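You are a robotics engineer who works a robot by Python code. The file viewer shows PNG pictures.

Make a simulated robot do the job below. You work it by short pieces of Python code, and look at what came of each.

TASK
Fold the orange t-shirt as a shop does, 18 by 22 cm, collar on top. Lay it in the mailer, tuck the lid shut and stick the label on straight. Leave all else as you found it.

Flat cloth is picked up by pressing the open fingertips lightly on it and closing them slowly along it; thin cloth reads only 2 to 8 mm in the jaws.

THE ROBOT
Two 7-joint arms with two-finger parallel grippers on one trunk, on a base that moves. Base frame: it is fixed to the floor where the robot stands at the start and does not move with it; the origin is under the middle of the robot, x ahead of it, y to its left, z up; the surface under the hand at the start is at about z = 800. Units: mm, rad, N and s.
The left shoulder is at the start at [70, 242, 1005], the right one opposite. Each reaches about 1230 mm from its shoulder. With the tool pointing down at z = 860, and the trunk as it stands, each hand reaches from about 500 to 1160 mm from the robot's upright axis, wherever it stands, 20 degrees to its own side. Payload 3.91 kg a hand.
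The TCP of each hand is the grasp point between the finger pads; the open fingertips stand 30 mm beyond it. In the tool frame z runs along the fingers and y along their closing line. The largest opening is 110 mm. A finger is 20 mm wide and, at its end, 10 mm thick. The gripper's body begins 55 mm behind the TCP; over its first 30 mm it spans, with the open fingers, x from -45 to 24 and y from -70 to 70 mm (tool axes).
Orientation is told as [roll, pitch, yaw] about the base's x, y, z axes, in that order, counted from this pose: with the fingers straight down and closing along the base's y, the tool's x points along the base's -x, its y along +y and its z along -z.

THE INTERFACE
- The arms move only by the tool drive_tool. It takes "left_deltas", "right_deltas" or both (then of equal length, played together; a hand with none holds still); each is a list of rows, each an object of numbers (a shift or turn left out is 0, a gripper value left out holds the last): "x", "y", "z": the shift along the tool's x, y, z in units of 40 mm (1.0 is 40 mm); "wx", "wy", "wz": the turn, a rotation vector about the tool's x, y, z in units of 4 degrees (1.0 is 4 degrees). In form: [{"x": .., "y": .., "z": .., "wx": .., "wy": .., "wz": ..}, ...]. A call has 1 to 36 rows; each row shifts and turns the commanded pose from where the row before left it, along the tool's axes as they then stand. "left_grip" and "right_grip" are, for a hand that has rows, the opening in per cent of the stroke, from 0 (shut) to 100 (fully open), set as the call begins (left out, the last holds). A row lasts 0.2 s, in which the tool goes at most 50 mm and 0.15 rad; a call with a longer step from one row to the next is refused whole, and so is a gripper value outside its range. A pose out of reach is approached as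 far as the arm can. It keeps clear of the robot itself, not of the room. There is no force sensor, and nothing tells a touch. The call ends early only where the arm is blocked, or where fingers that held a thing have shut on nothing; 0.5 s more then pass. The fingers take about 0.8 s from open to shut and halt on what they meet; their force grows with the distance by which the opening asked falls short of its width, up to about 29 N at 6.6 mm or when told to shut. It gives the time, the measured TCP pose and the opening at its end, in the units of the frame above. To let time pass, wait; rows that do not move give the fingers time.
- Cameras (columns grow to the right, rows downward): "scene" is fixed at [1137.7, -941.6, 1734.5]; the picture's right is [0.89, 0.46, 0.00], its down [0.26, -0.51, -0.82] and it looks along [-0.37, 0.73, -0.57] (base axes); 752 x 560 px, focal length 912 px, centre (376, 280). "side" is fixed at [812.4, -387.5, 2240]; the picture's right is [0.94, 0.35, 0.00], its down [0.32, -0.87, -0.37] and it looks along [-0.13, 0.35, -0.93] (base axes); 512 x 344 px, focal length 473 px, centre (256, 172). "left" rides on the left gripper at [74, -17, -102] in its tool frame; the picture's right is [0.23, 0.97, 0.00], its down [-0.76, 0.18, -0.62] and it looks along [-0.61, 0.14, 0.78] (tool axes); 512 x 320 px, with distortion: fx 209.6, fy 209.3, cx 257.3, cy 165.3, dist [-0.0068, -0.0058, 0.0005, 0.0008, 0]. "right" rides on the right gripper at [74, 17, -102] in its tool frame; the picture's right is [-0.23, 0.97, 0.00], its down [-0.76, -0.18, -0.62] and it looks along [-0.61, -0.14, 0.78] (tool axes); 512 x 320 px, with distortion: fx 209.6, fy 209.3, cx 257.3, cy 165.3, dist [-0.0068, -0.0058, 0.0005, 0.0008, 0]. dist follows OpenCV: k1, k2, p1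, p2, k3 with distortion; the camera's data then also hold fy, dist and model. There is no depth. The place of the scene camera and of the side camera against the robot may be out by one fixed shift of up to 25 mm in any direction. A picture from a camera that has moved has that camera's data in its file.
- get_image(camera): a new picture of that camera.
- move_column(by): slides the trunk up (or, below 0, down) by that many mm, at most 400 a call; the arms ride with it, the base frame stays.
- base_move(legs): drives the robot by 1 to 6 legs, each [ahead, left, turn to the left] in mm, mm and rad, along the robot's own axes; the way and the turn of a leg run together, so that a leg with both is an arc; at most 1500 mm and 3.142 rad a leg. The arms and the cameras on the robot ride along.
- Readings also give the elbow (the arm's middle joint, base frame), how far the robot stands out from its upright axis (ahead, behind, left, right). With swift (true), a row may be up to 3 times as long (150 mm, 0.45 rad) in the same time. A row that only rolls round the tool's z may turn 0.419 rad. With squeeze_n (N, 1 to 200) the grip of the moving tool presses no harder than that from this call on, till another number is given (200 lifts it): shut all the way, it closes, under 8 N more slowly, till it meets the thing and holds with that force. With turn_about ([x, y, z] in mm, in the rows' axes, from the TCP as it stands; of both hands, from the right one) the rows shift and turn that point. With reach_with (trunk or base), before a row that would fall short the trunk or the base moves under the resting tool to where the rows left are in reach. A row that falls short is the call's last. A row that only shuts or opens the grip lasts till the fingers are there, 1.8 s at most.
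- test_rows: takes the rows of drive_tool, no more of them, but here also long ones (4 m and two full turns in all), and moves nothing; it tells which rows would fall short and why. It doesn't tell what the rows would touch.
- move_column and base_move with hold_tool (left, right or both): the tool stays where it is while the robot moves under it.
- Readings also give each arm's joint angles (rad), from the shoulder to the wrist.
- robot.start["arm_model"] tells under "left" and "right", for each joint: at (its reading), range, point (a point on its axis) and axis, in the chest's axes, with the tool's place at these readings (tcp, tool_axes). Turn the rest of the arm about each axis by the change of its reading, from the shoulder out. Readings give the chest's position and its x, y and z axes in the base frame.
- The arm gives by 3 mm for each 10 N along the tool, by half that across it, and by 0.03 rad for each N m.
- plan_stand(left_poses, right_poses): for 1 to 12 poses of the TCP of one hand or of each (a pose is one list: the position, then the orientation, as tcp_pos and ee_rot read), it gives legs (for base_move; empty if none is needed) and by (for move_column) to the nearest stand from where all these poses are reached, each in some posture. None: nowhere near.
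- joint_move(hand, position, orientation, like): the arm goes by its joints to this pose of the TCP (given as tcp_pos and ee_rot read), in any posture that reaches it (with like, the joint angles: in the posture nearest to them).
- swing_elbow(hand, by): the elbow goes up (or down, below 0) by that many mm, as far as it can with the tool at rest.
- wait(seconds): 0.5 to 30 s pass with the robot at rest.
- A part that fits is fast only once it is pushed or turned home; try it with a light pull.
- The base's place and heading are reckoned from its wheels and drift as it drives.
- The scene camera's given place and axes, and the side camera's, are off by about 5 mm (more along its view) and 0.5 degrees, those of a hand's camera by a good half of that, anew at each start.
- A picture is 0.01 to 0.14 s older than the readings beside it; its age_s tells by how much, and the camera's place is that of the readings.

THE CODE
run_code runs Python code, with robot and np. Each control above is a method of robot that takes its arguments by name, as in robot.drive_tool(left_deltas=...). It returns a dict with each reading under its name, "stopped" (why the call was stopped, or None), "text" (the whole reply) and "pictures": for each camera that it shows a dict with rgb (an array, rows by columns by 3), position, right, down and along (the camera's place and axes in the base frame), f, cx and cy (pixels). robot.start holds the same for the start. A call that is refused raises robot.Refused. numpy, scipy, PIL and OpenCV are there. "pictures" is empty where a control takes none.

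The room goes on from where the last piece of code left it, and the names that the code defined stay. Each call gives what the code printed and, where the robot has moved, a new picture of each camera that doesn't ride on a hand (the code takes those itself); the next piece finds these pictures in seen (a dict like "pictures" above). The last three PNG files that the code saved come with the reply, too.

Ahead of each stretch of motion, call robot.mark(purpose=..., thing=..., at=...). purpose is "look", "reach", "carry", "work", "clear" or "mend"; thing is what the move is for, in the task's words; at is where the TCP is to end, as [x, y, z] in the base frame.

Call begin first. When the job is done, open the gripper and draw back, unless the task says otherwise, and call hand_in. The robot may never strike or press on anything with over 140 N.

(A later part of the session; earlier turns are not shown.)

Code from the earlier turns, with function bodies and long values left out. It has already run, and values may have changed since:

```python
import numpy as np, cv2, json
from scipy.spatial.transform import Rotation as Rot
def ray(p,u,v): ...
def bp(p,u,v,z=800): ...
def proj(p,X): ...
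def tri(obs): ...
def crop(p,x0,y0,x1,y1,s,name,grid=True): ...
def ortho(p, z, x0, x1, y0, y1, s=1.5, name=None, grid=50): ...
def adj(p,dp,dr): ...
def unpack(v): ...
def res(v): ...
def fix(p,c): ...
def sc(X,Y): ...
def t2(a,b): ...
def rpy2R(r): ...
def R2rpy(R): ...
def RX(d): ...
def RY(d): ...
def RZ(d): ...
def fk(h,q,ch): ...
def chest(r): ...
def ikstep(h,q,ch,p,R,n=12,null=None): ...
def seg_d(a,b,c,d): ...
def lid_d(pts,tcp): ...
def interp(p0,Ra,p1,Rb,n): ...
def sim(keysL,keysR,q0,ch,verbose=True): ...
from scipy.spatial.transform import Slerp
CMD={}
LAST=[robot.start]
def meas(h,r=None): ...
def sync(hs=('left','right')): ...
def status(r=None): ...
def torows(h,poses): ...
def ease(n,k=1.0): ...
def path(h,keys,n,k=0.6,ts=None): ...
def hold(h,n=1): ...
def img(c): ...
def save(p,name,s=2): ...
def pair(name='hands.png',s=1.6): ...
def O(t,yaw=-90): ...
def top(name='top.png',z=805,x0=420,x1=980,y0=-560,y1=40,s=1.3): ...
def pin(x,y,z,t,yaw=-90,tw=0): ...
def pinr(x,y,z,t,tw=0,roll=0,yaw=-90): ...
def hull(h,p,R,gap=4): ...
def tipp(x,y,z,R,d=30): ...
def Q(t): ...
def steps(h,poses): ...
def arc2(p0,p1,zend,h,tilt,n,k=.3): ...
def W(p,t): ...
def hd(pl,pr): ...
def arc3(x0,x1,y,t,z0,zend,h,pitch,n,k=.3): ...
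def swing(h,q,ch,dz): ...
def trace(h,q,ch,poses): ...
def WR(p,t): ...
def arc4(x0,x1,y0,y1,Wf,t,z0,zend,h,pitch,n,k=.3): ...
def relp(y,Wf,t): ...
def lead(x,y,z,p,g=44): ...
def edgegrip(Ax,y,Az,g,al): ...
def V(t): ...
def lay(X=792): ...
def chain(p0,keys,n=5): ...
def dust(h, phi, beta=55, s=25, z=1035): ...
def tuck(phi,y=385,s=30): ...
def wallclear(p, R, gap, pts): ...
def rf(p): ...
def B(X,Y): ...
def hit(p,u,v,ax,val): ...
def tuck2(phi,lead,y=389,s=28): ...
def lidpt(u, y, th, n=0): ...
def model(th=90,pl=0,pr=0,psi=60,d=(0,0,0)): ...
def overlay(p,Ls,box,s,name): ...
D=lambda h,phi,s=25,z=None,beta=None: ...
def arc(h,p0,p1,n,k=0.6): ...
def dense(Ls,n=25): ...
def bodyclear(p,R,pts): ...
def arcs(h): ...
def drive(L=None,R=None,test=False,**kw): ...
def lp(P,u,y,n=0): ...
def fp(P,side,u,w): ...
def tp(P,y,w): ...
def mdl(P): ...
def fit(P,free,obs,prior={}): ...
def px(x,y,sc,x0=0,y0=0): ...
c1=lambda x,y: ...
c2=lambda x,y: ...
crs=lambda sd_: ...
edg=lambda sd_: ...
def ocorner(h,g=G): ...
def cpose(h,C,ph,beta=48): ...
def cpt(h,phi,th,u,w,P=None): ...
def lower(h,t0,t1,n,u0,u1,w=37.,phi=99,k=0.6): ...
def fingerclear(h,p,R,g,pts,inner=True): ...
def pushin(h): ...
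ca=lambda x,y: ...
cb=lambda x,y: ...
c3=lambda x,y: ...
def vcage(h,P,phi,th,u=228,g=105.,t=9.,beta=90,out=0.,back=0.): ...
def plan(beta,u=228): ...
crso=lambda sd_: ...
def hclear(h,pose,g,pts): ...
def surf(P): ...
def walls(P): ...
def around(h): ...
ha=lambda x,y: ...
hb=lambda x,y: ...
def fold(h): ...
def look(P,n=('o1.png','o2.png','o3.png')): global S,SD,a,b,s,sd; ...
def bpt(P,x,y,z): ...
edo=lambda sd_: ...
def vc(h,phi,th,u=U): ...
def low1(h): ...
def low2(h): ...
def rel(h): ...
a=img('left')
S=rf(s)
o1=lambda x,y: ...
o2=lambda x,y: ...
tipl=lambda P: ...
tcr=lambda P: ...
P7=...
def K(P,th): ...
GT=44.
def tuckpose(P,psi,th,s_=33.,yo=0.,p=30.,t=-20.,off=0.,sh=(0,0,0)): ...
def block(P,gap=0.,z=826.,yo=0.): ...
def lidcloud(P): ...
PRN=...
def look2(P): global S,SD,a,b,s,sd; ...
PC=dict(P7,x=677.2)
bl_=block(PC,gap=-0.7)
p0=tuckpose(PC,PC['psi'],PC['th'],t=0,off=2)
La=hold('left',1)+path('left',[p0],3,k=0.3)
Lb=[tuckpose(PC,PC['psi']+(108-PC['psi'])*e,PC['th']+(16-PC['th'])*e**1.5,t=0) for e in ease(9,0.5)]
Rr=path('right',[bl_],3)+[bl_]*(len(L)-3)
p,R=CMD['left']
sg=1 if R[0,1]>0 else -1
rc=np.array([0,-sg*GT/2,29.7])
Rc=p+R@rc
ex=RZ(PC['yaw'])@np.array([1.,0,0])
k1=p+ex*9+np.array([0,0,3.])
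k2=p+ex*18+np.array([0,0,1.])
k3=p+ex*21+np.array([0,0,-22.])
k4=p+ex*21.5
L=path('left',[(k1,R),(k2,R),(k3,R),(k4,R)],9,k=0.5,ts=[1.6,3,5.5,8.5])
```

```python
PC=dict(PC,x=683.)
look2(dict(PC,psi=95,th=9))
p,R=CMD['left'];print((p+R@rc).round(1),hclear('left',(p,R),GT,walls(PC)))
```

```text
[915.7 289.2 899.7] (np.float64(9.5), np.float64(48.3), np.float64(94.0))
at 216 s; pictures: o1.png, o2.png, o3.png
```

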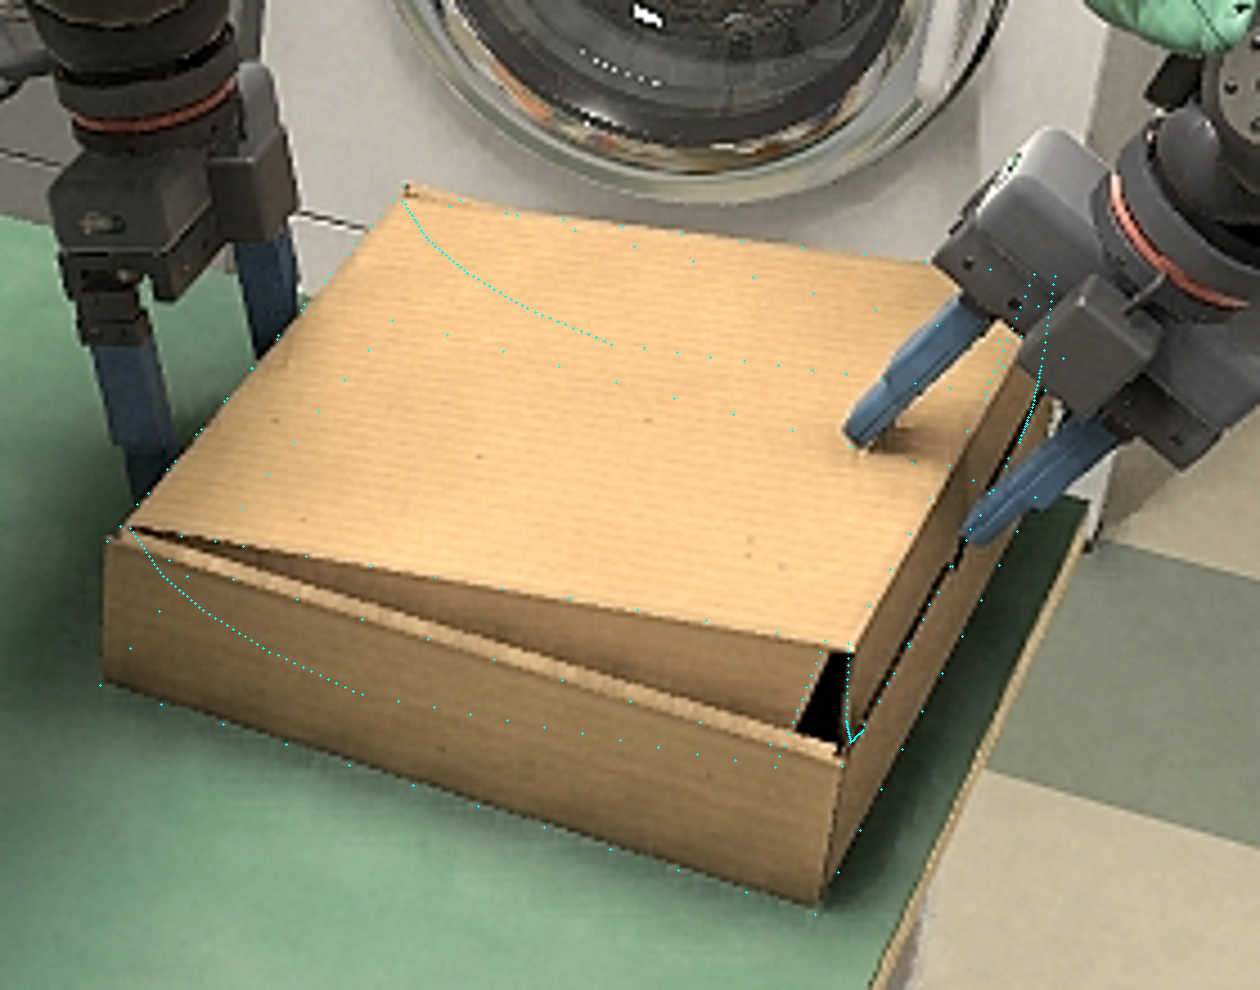

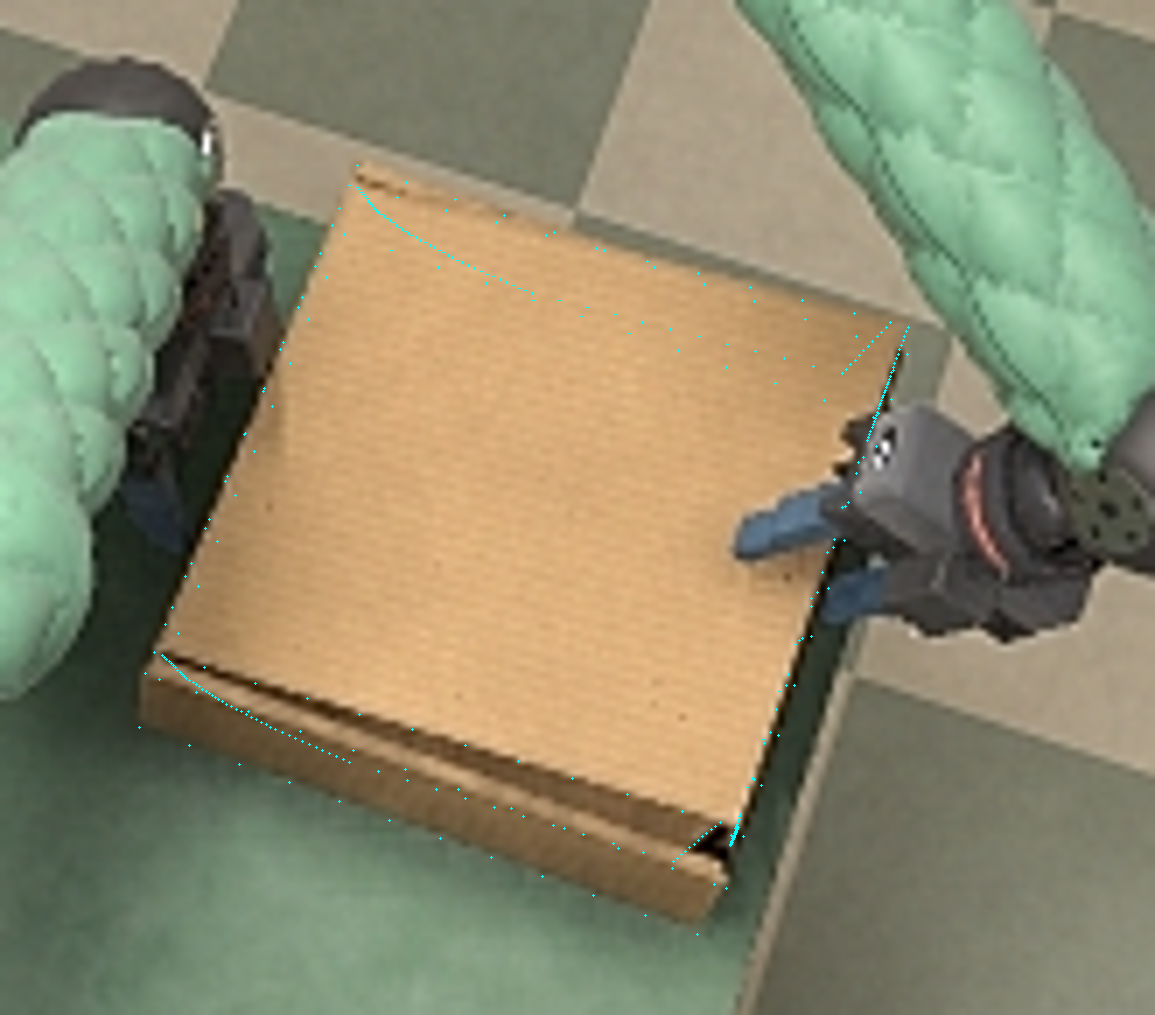

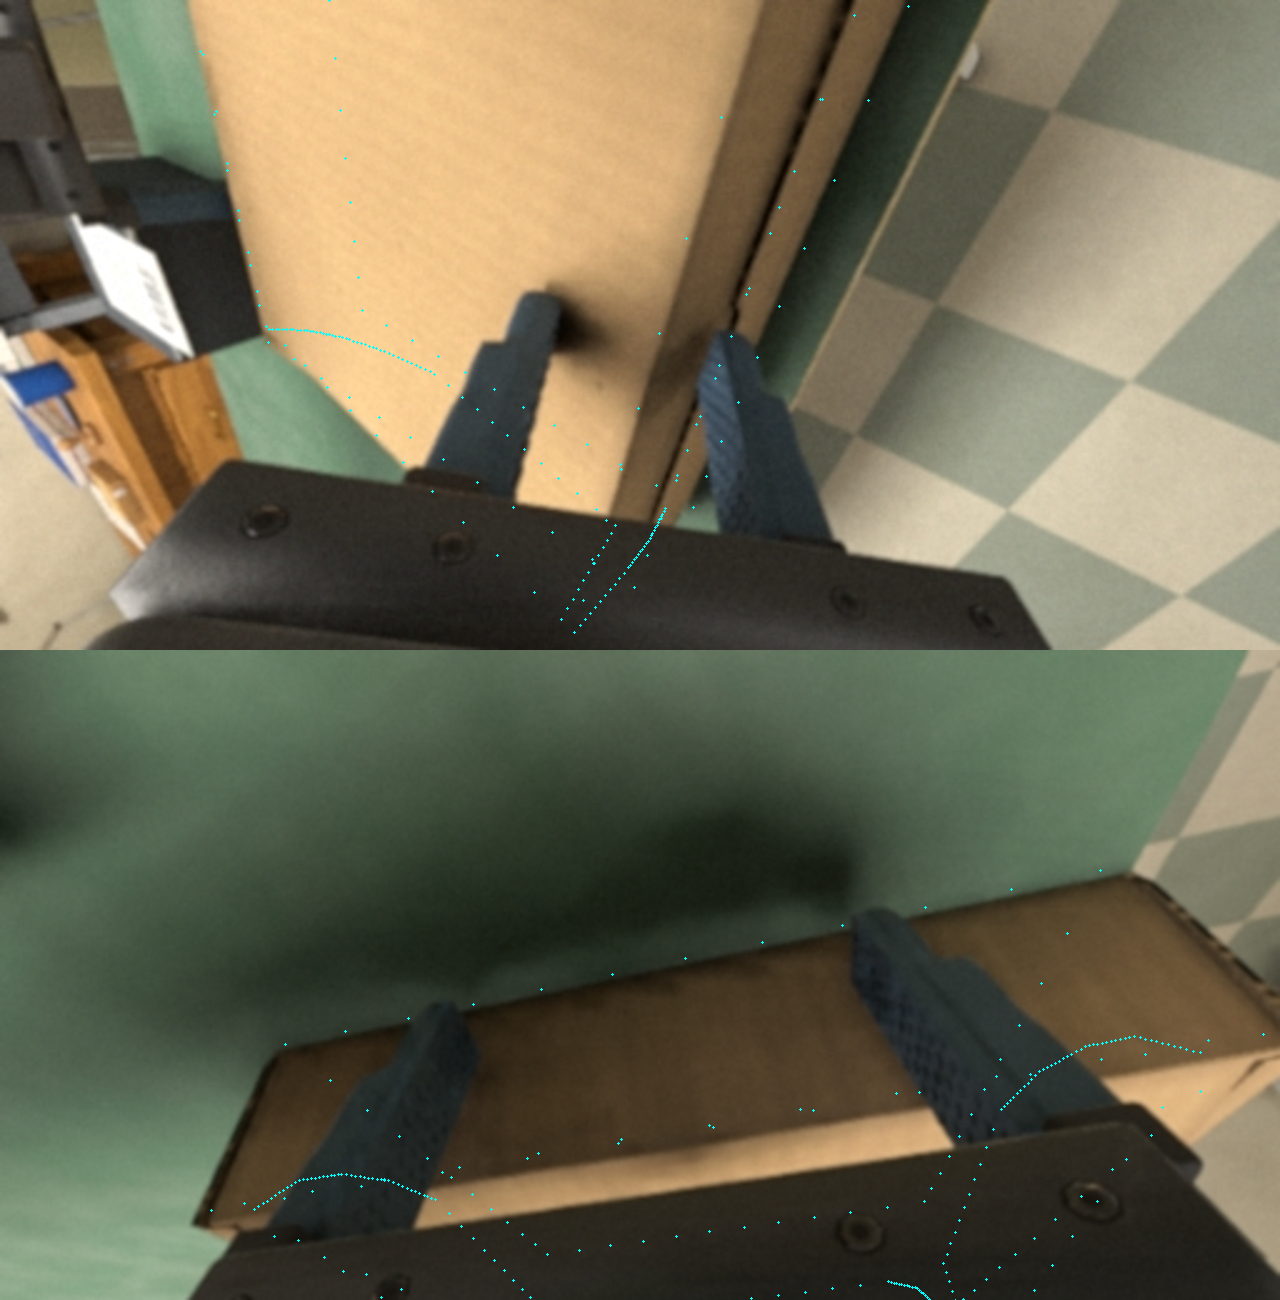

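```python
GP=66.;p,R=CMD['left'];rc=np.array([0,-sg*GP/2,29.7]);Rc=p+R@rc
k4=p+ex*3.5;k4[2]=p[2]+(865.3-Rc[2])
L=path('left',[(k4,R)],8,k=0.9)
print([hclear('left',l,GP,walls(dict(PC,x=684)))[0] for l in L])
robot.mark(purpose='work',thing='mailer lid',at=[float(v) for v in k4])
drive(L,None,lg=GP)
print('rear corner',(meas('left')[0]+meas('left')[1]@rc).round(1))
PC=dict(PC,x=684.,psi=90,th=0)
look2(PC)
```

```text
[np.float64(9.3), np.float64(9.1), np.float64(12.0), np.float64(16.2), np.float64(20.3), np.float64(24.0), np.float64(26.6), np.float64(27.8)]
t 218.1 stopped None base [14.8, 264.9, -0.008] chest [28.8, 261.8, 1280.0]
  left [952.8 288.2 875.9] [-0.536, 0.0, -1.595] gap 66.3 | off cmd [-0.4 -0.1  1.7] [ 0.   0.3 -0.1] | elbow [621.0, 525.0, 1192.0] [1.424, 0.112, -1.84, 0.698, 1.976, -1.723, -1.021]
  right [660.4 296.2 853.8] [0.003, -0.258, -0.024] gap 104.6 | off cmd [-0.2  0.   0. ] [0. 0. 0.] | elbow [605.0, -110.0, 1337.0] [1.719, 0.286, -2.224, 1.981, 1.134, -1.011, 1.876]
rear corner [909.3 289.3 867.2]
at 218 s; pictures: scene, side, o1.png, o2.png, o3.png
```

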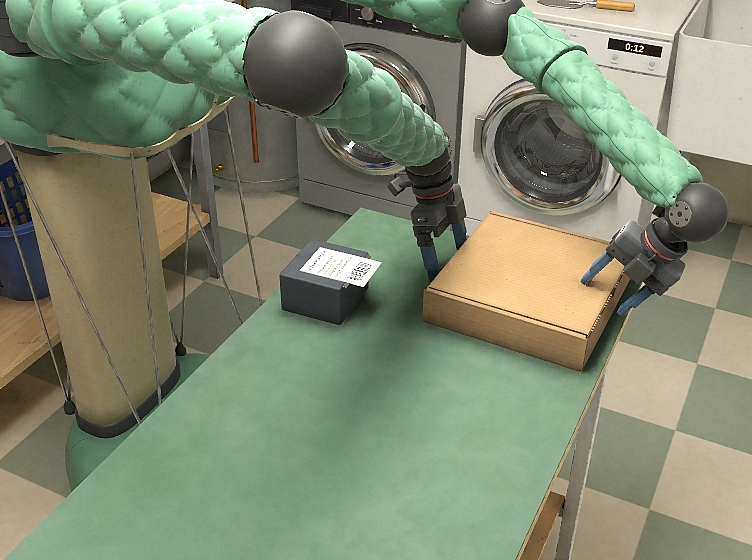

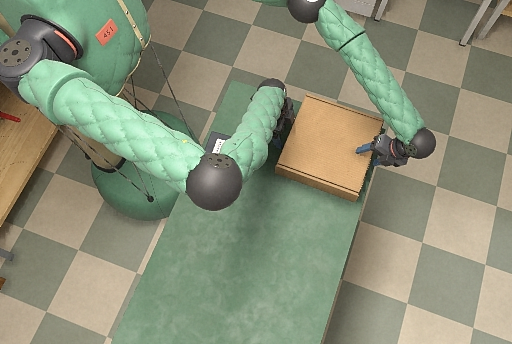

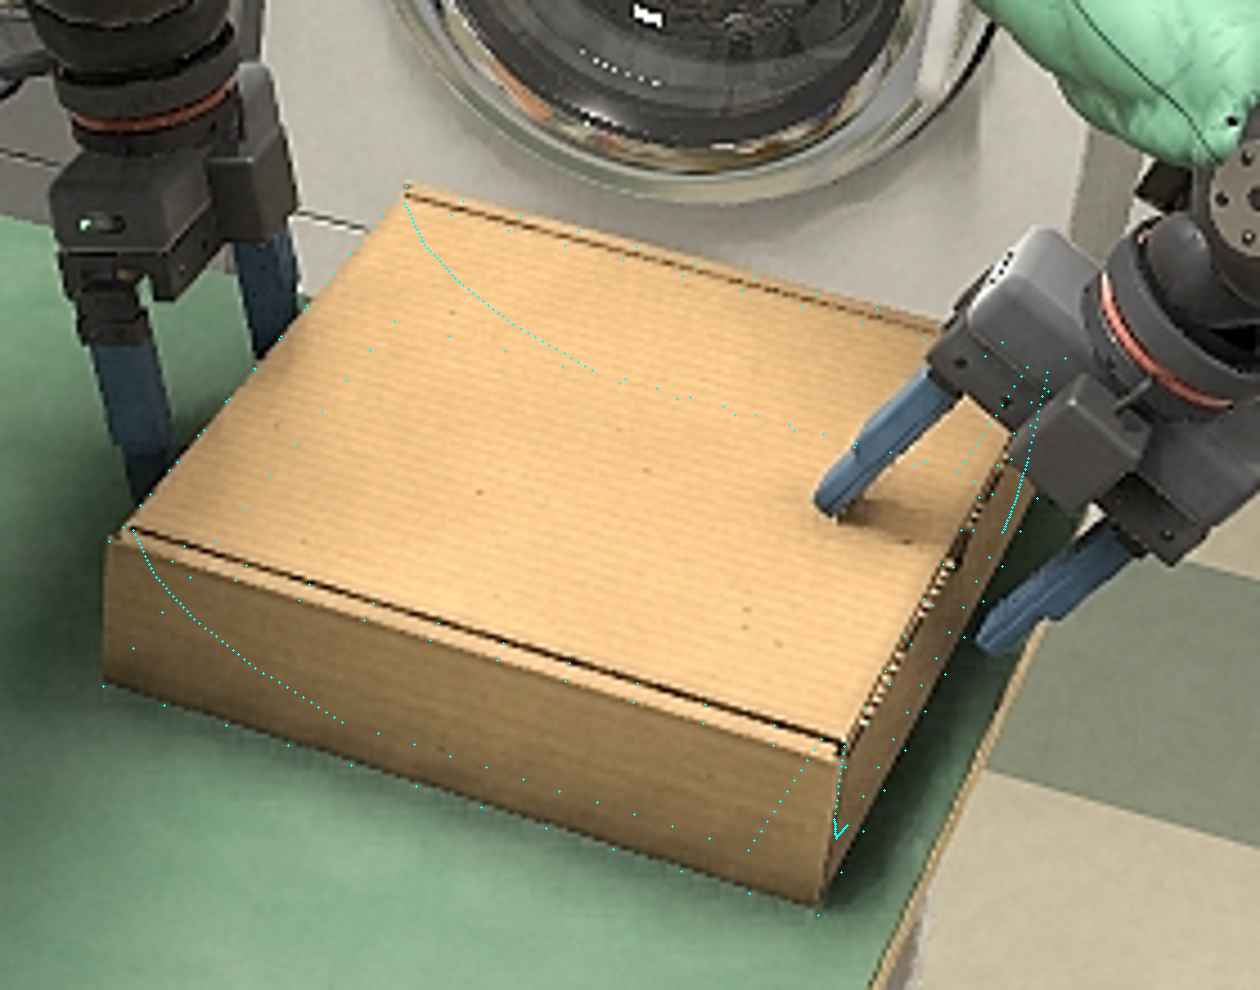

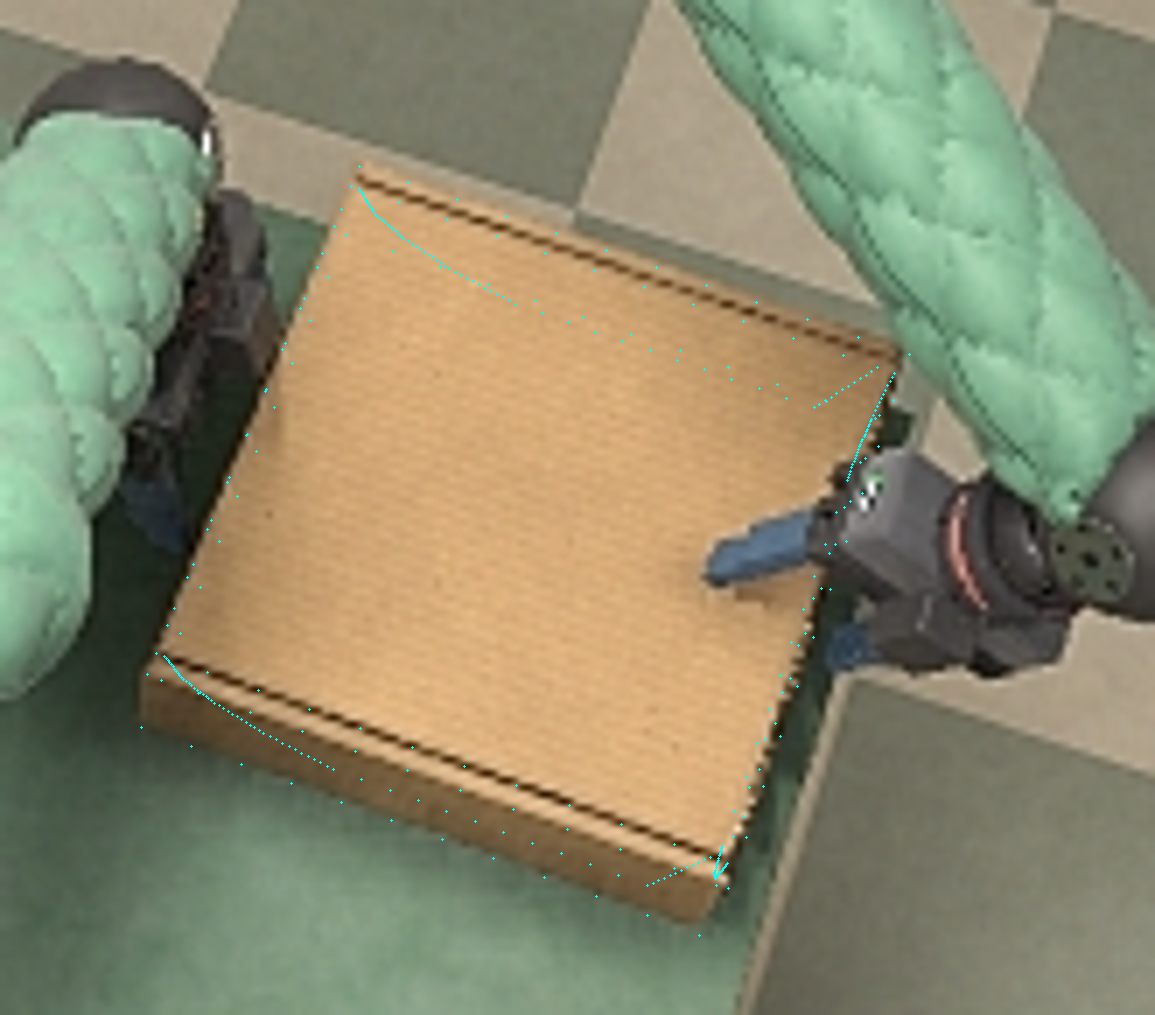

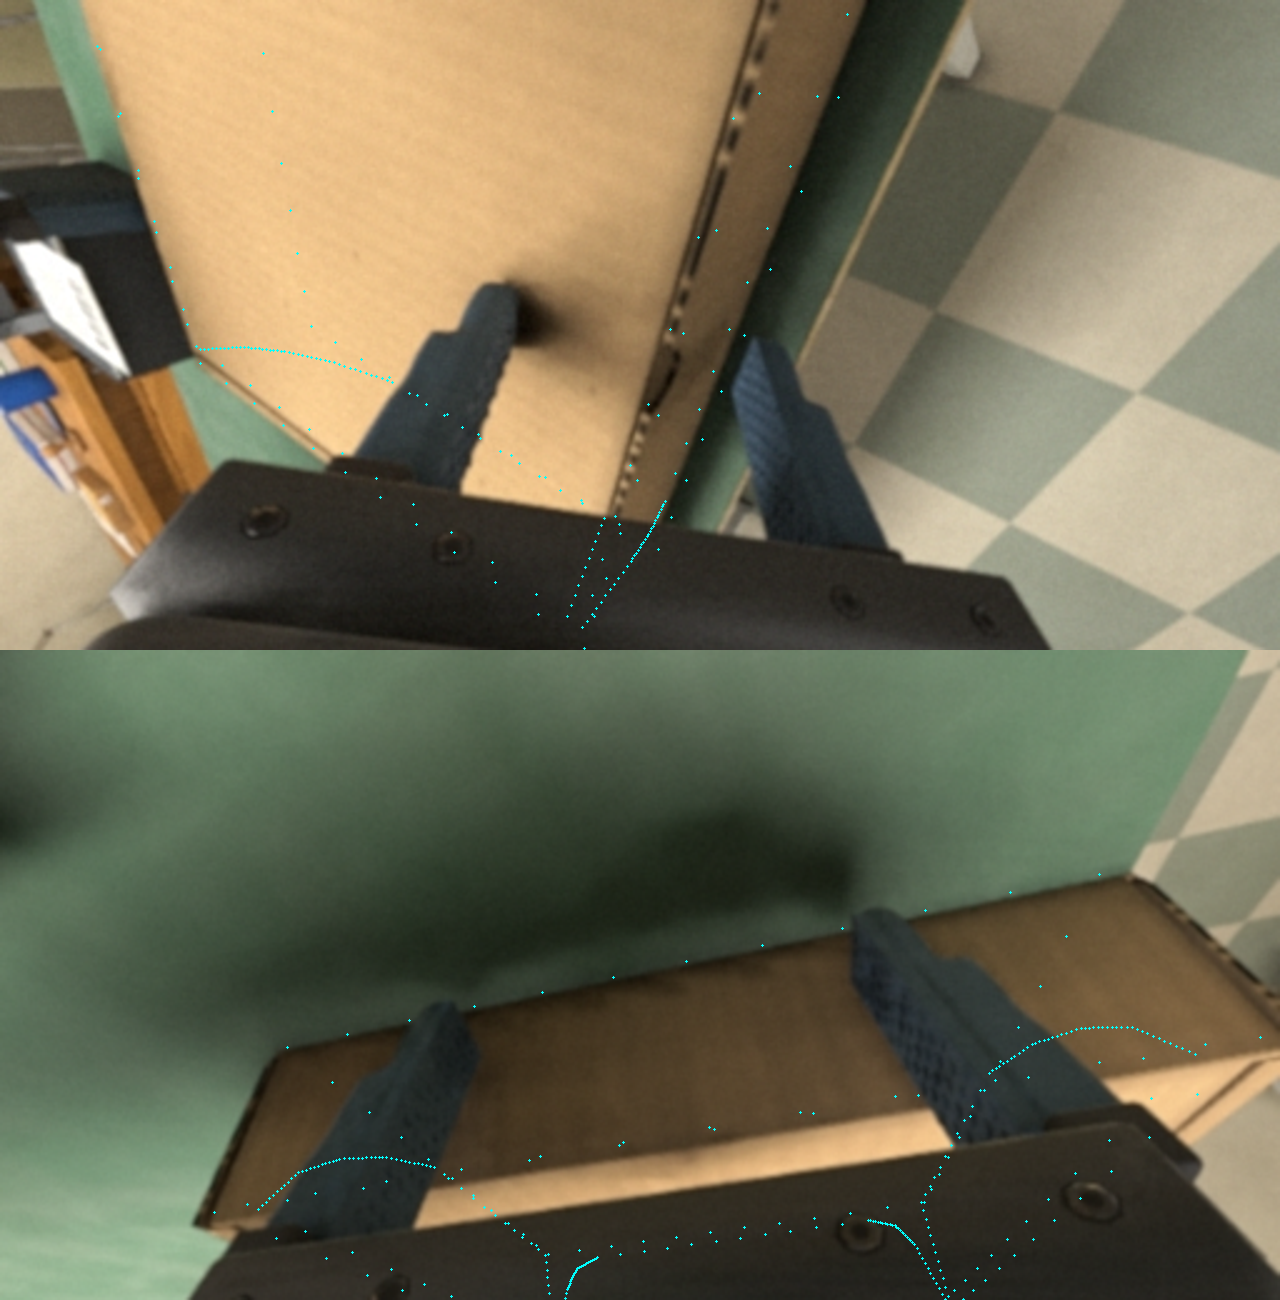

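```python
crop(S,270,230,395,330,9,'c1.png')
crop(a,0,70,90,170,10,'c2.png')
ortho(S,877,440,620,60,220,s=6,name='c3.png',grid=20)
```

```text
at 218 s; pictures: c1.png, c2.png, c3.png
```

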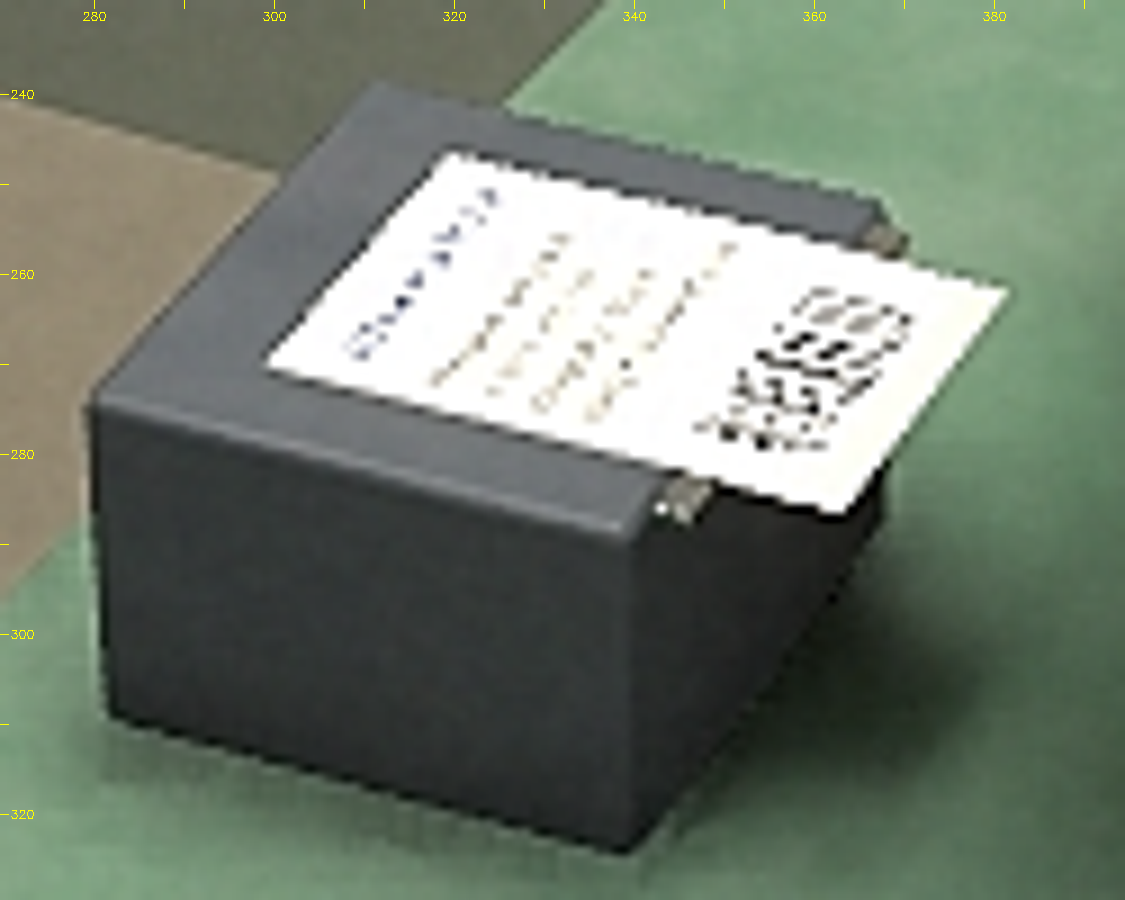

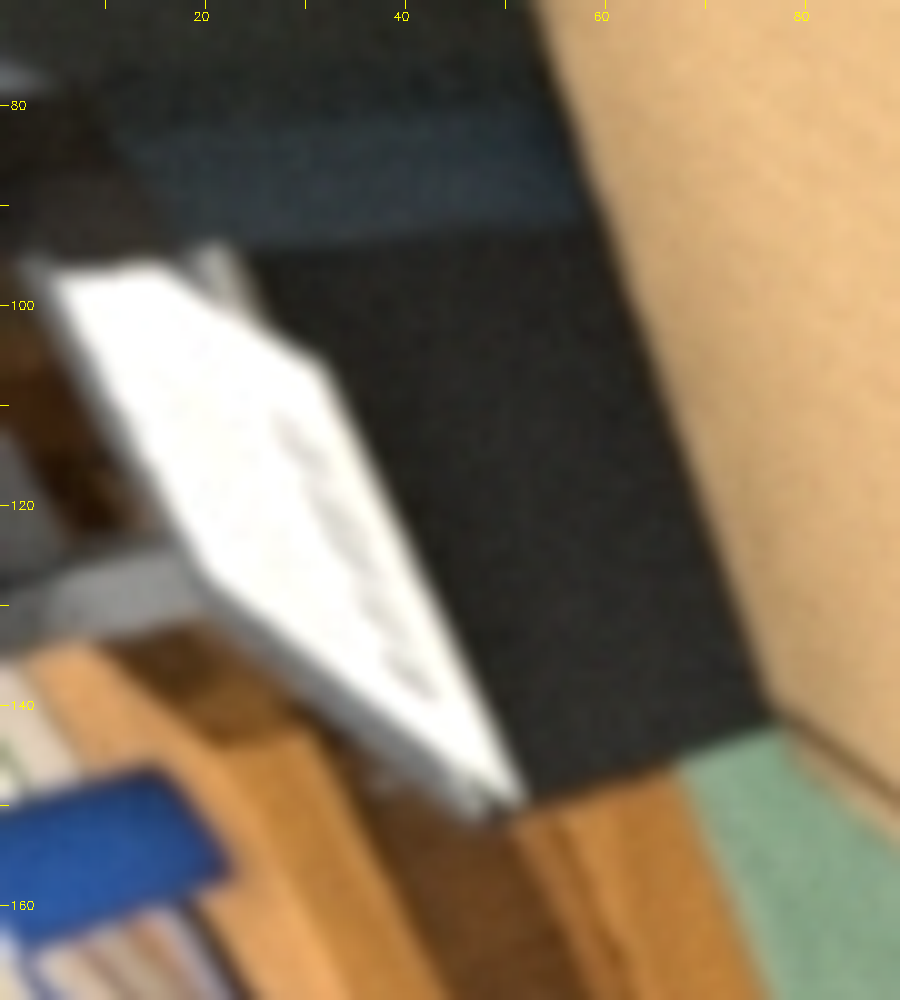

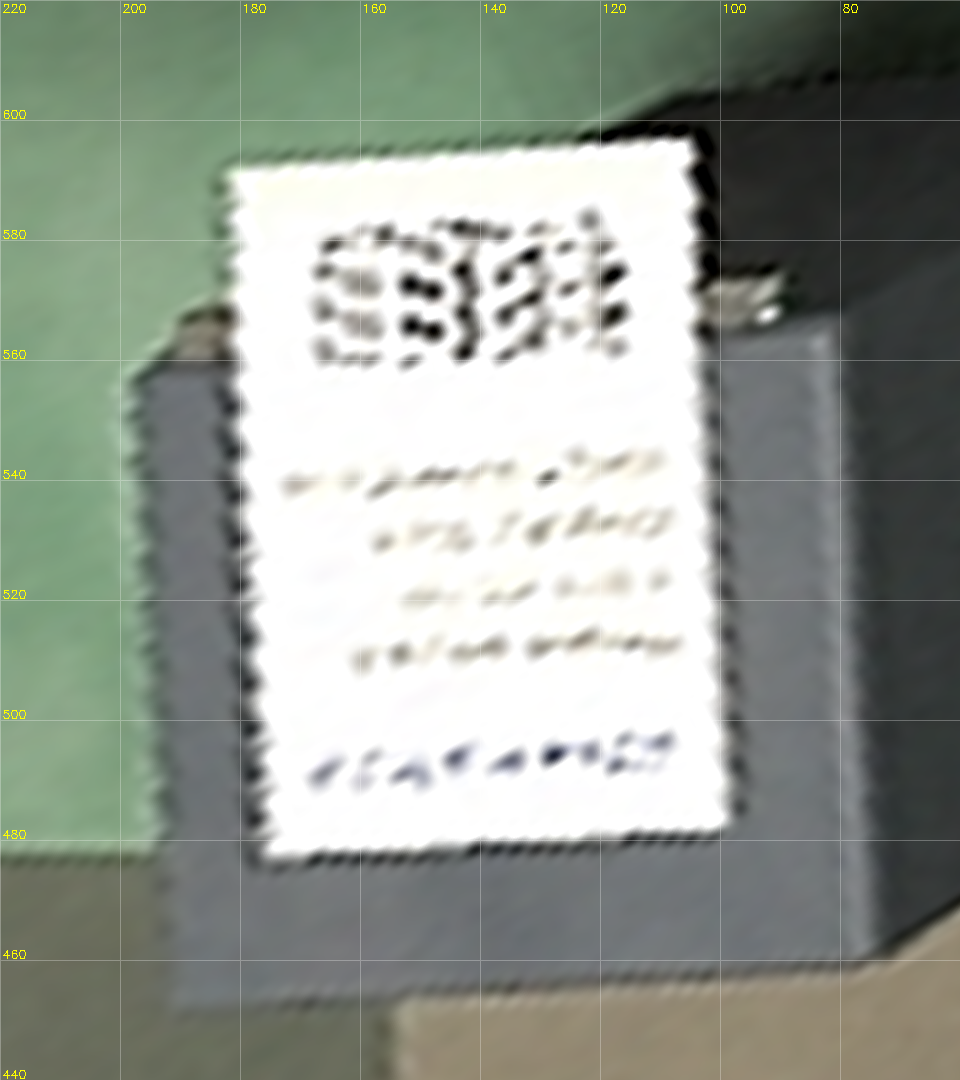

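```python
LY=3.3;ZL=877.
RG=RZ(LY)@Q(90)
def lab(dx,dy,dz=0): return np.array([596.5,104.5,ZL])+RZ(LY)@np.array([dx,dy,dz])   # from the label's front right corner
preG=tipp(*lab(-9,-30),RG);G1=tipp(*lab(-9,24),RG)
pr,Rr0=CMD['right'];sr=Slerp([0,1],Rot.from_matrix([Rr0,RG]))
Rr=path('right',[(pr+np.array([-12,-8,75]),sr(0.1).as_matrix()),(np.array([625,190,975.]),sr(0.45).as_matrix()),(np.array([598,70,935.]),sr(0.85).as_matrix()),preG],17,k=0.45)
print(steps('right',Rr))
r=LAST[0];ch=chest(r)
RPL=RZ(-1.2)@Q(90)
old=CMD['right'];CMD['right']=Rr[-1]
rest=path('right',[G1,(G1[0]+np.array([10,0,60]),RG),(np.array([865,200,930.]),RPL),(np.array([865,205,885.]),RPL)],16);CMD['right']=old
T=trace('right',np.array(r['right_joint angles']),ch,Rr+rest);Qs=np.array([t[0] for t in T])
print('maxstep',np.abs(np.diff(Qs,axis=0)).max(0).round(2))
pts=np.vstack([lidcloud(PC)])
for i,(pz,t) in enumerate(zip(Rr+rest,T)):
    if i<17 or i%3==0: print(i,pz[0].round(),t[0].round(2),round(t[1],1),t[2].round(),min(hclear('right',pz,30,pts)),min(hclear('right',pz,30,PRN)),round(hull('right',*pz,30)[:,2].min()))
drive(None,Rr+rest,test=True)
```

```text
0.81
maxstep [0.2  0.11 0.19 0.11 0.3  0.12 0.38]
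0 [658. 296. 876.] [ 1.74  0.31 -2.21  1.99  1.16 -0.98  1.85] 0.0 [ 607. -124. 1343.] 9.2 69.0 844
1 [654. 293. 902.] [ 1.76  0.35 -2.18  2.03  1.18 -0.96  1.83] 0.0 [ 599. -143. 1357.] 14.2 83.0 868
2 [650. 290. 924.] [ 1.78  0.39 -2.16  2.07  1.19 -0.93  1.81] 0.0 [ 591. -165. 1366.] 32.2 95.0 890
3 [645. 283. 938.] [ 1.78  0.46 -2.15  2.1   1.19 -0.86  1.79] 0.0 [ 579. -195. 1365.] 44.9 94.0 902
4 [641. 268. 951.] [ 1.78  0.54 -2.13  2.13  1.2  -0.77  1.74] 0.0 [ 560. -235. 1360.] 56.8 88.6 913
5 [636. 246. 963.] [ 1.78  0.63 -2.13  2.16  1.22 -0.67  1.66] 0.0 [ 535. -279. 1353.] 67.6 79.2 924
6 [631. 220. 971.] [ 1.77  0.73 -2.14  2.19  1.29 -0.56  1.54] 0.1 [ 505. -321. 1346.] 76.1 70.0 931
7 [626. 195. 975.] [ 1.77  0.82 -2.16  2.2   1.42 -0.44  1.36] 0.1 [ 474. -357. 1337.] 81.5 64.1 935
8 [621. 172. 974.] [ 1.74  0.9  -2.16  2.19  1.67 -0.35  1.05] 0.0 [ 444. -387. 1321.] 83.5 60.5 934
9 [616. 148. 970.] [ 1.61  1.   -2.05  2.18  1.97 -0.36  0.68] 0.0 [ 403. -422. 1275.] 84.4 55.5 931
10 [610. 123. 963.] [ 1.41  1.09 -1.86  2.15  2.22 -0.43  0.36] 0.1 [ 360. -446. 1225.] 86.0 49.0 925
11 [605. 101. 954.] [ 1.23  1.14 -1.7   2.11  2.44 -0.5   0.1 ] 0.1 [ 326. -459. 1190.] 90.8 41.5 918
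12 [601.  83. 944.] [ 1.09  1.17 -1.59  2.07  2.62 -0.58 -0.11] 0.1 [ 302. -465. 1166.] 97.2 33.5 903
13 [598.  68. 933.] [ 0.98  1.17 -1.51  2.03  2.76 -0.66 -0.26] 0.1 [ 287. -467. 1148.] 103.1 28.0 887
14 [595.  58. 916.] [ 0.89  1.16 -1.45  1.98  2.86 -0.74 -0.38] 0.4 [ 278. -465. 1128.] 106.4 22.4 864
15 [593.  50. 895.] [ 0.73  1.14 -1.3   1.93  2.86 -0.82 -0.42] 5.5 [ 263. -458. 1093.] 110.3 21.4 839
16 [591.  44. 877.] [ 0.6   1.1  -1.18  1.88  2.86 -0.9  -0.44] 4.4 [ 250. -450. 1063.] 114.6 24.7 817
18 [588.  88. 877.] [ 0.61  1.05 -1.2   1.91  2.84 -0.82 -0.42] 0.0 [ 266. -435. 1045.] 92.2 15.0 817
21 [599.  98. 937.] [ 0.69  1.08 -1.19  1.98  2.84 -0.78 -0.32] 0.0 [ 276. -442. 1066.] 91.0 29.0 877
24 [694. 127. 936.] [ 0.79  0.93 -1.2   1.8   2.81 -0.8  -0.25] 0.0 [ 341. -396. 1042.] 45.1 62.0 876
27 [825. 178. 934.] [ 0.91  0.71 -1.22  1.49  2.79 -0.86 -0.2 ] 0.0 [ 433. -310. 1024.] 29.0 135.0 874
30 [865. 202. 925.] [ 0.93  0.63 -1.23  1.38  2.78 -0.87 -0.2 ] 0.0 [ 460. -274. 1018.] 4.0 171.0 865
every row is in reach
at 218 s; pictures: scene, side
```

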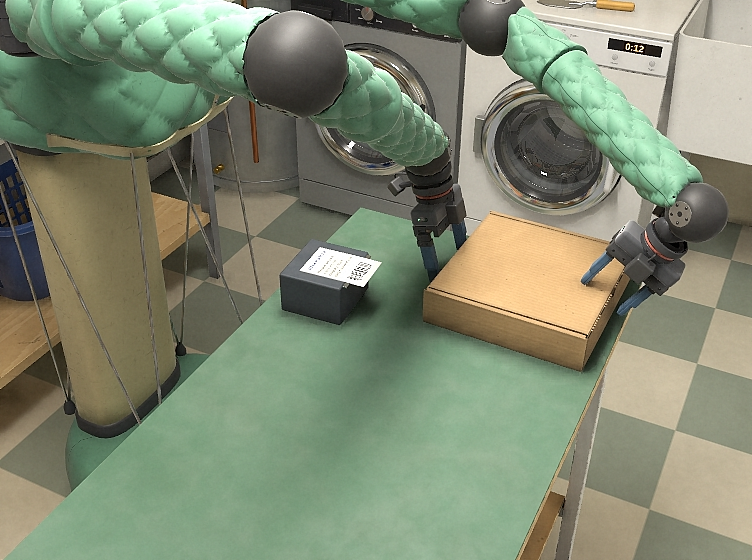

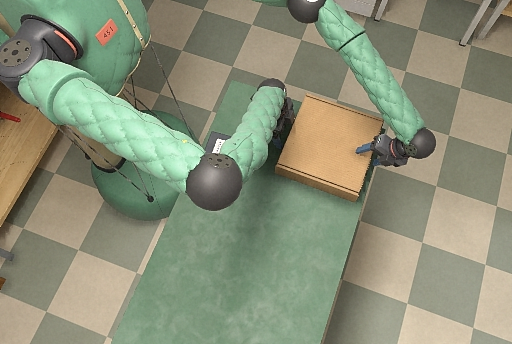

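```python
preG=tipp(*lab(-9,-30,3),RG)
Rr=path('right',[(pr+np.array([-14,-8,75]),sr(0.1).as_matrix()),(np.array([625,190,975.]),sr(0.47).as_matrix()),(np.array([599,62,935.]),sr(0.9).as_matrix()),preG],19,k=0.55)
p,R=CMD['left'];k5=(p+np.array([0,0,-2.5]),R)
L=path('left',[k5],3)+[k5]*16
print(steps('right',Rr))
robot.mark(purpose='reach',thing='label',at=[float(v) for v in G1[0]])
drive(L,Rr,rg=30)
print('rear corner',(meas('left')[0]+meas('left')[1]@rc).round(1))
s=img('scene');sd=img('side');a=img('left');b=img('right');S=rf(s);SD=rf(sd)
def labm(dz=0): return [np.array([lab(0,0,dz),lab(0,76.5,dz),lab(-115,76.5,dz),lab(-115,0,dz),lab(0,0,dz)])]
overlay(b,labm(),(100,0,512,260),3,'o3.png');overlay(SD,labm(),(180,110,300,215),9,'o2.png');crop(S,400,190,660,385,5,'o1.png')
```

```text
0.77
t 223.0 stopped None base [14.8, 264.9, -0.008] chest [26.4, 257.6, 1279.8]
  left [952.4 287.4 872.8] [-0.536, 0.0, -1.594] gap 66.1 | off cmd [-0.8 -0.9  1.1] [0.  0.3 0. ] | elbow [620.0, 523.0, 1189.0] [1.419, 0.11, -1.84, 0.686, 1.974, -1.723, -1.03]
  right [590.9  43.8 880.2] [1.571, 0.002, 0.056] gap 30.2 | off cmd [-0.1 -0.3  0.2] [ 0.   0.1 -0.1] | elbow [240.0, -452.0, 1064.0] [0.588, 1.11, -1.159, 1.904, 2.857, -0.881, -0.424]
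rear corner [908.9 288.4 864.1]
at 223 s; pictures: scene, side, o3.png, o2.png, o1.png
```

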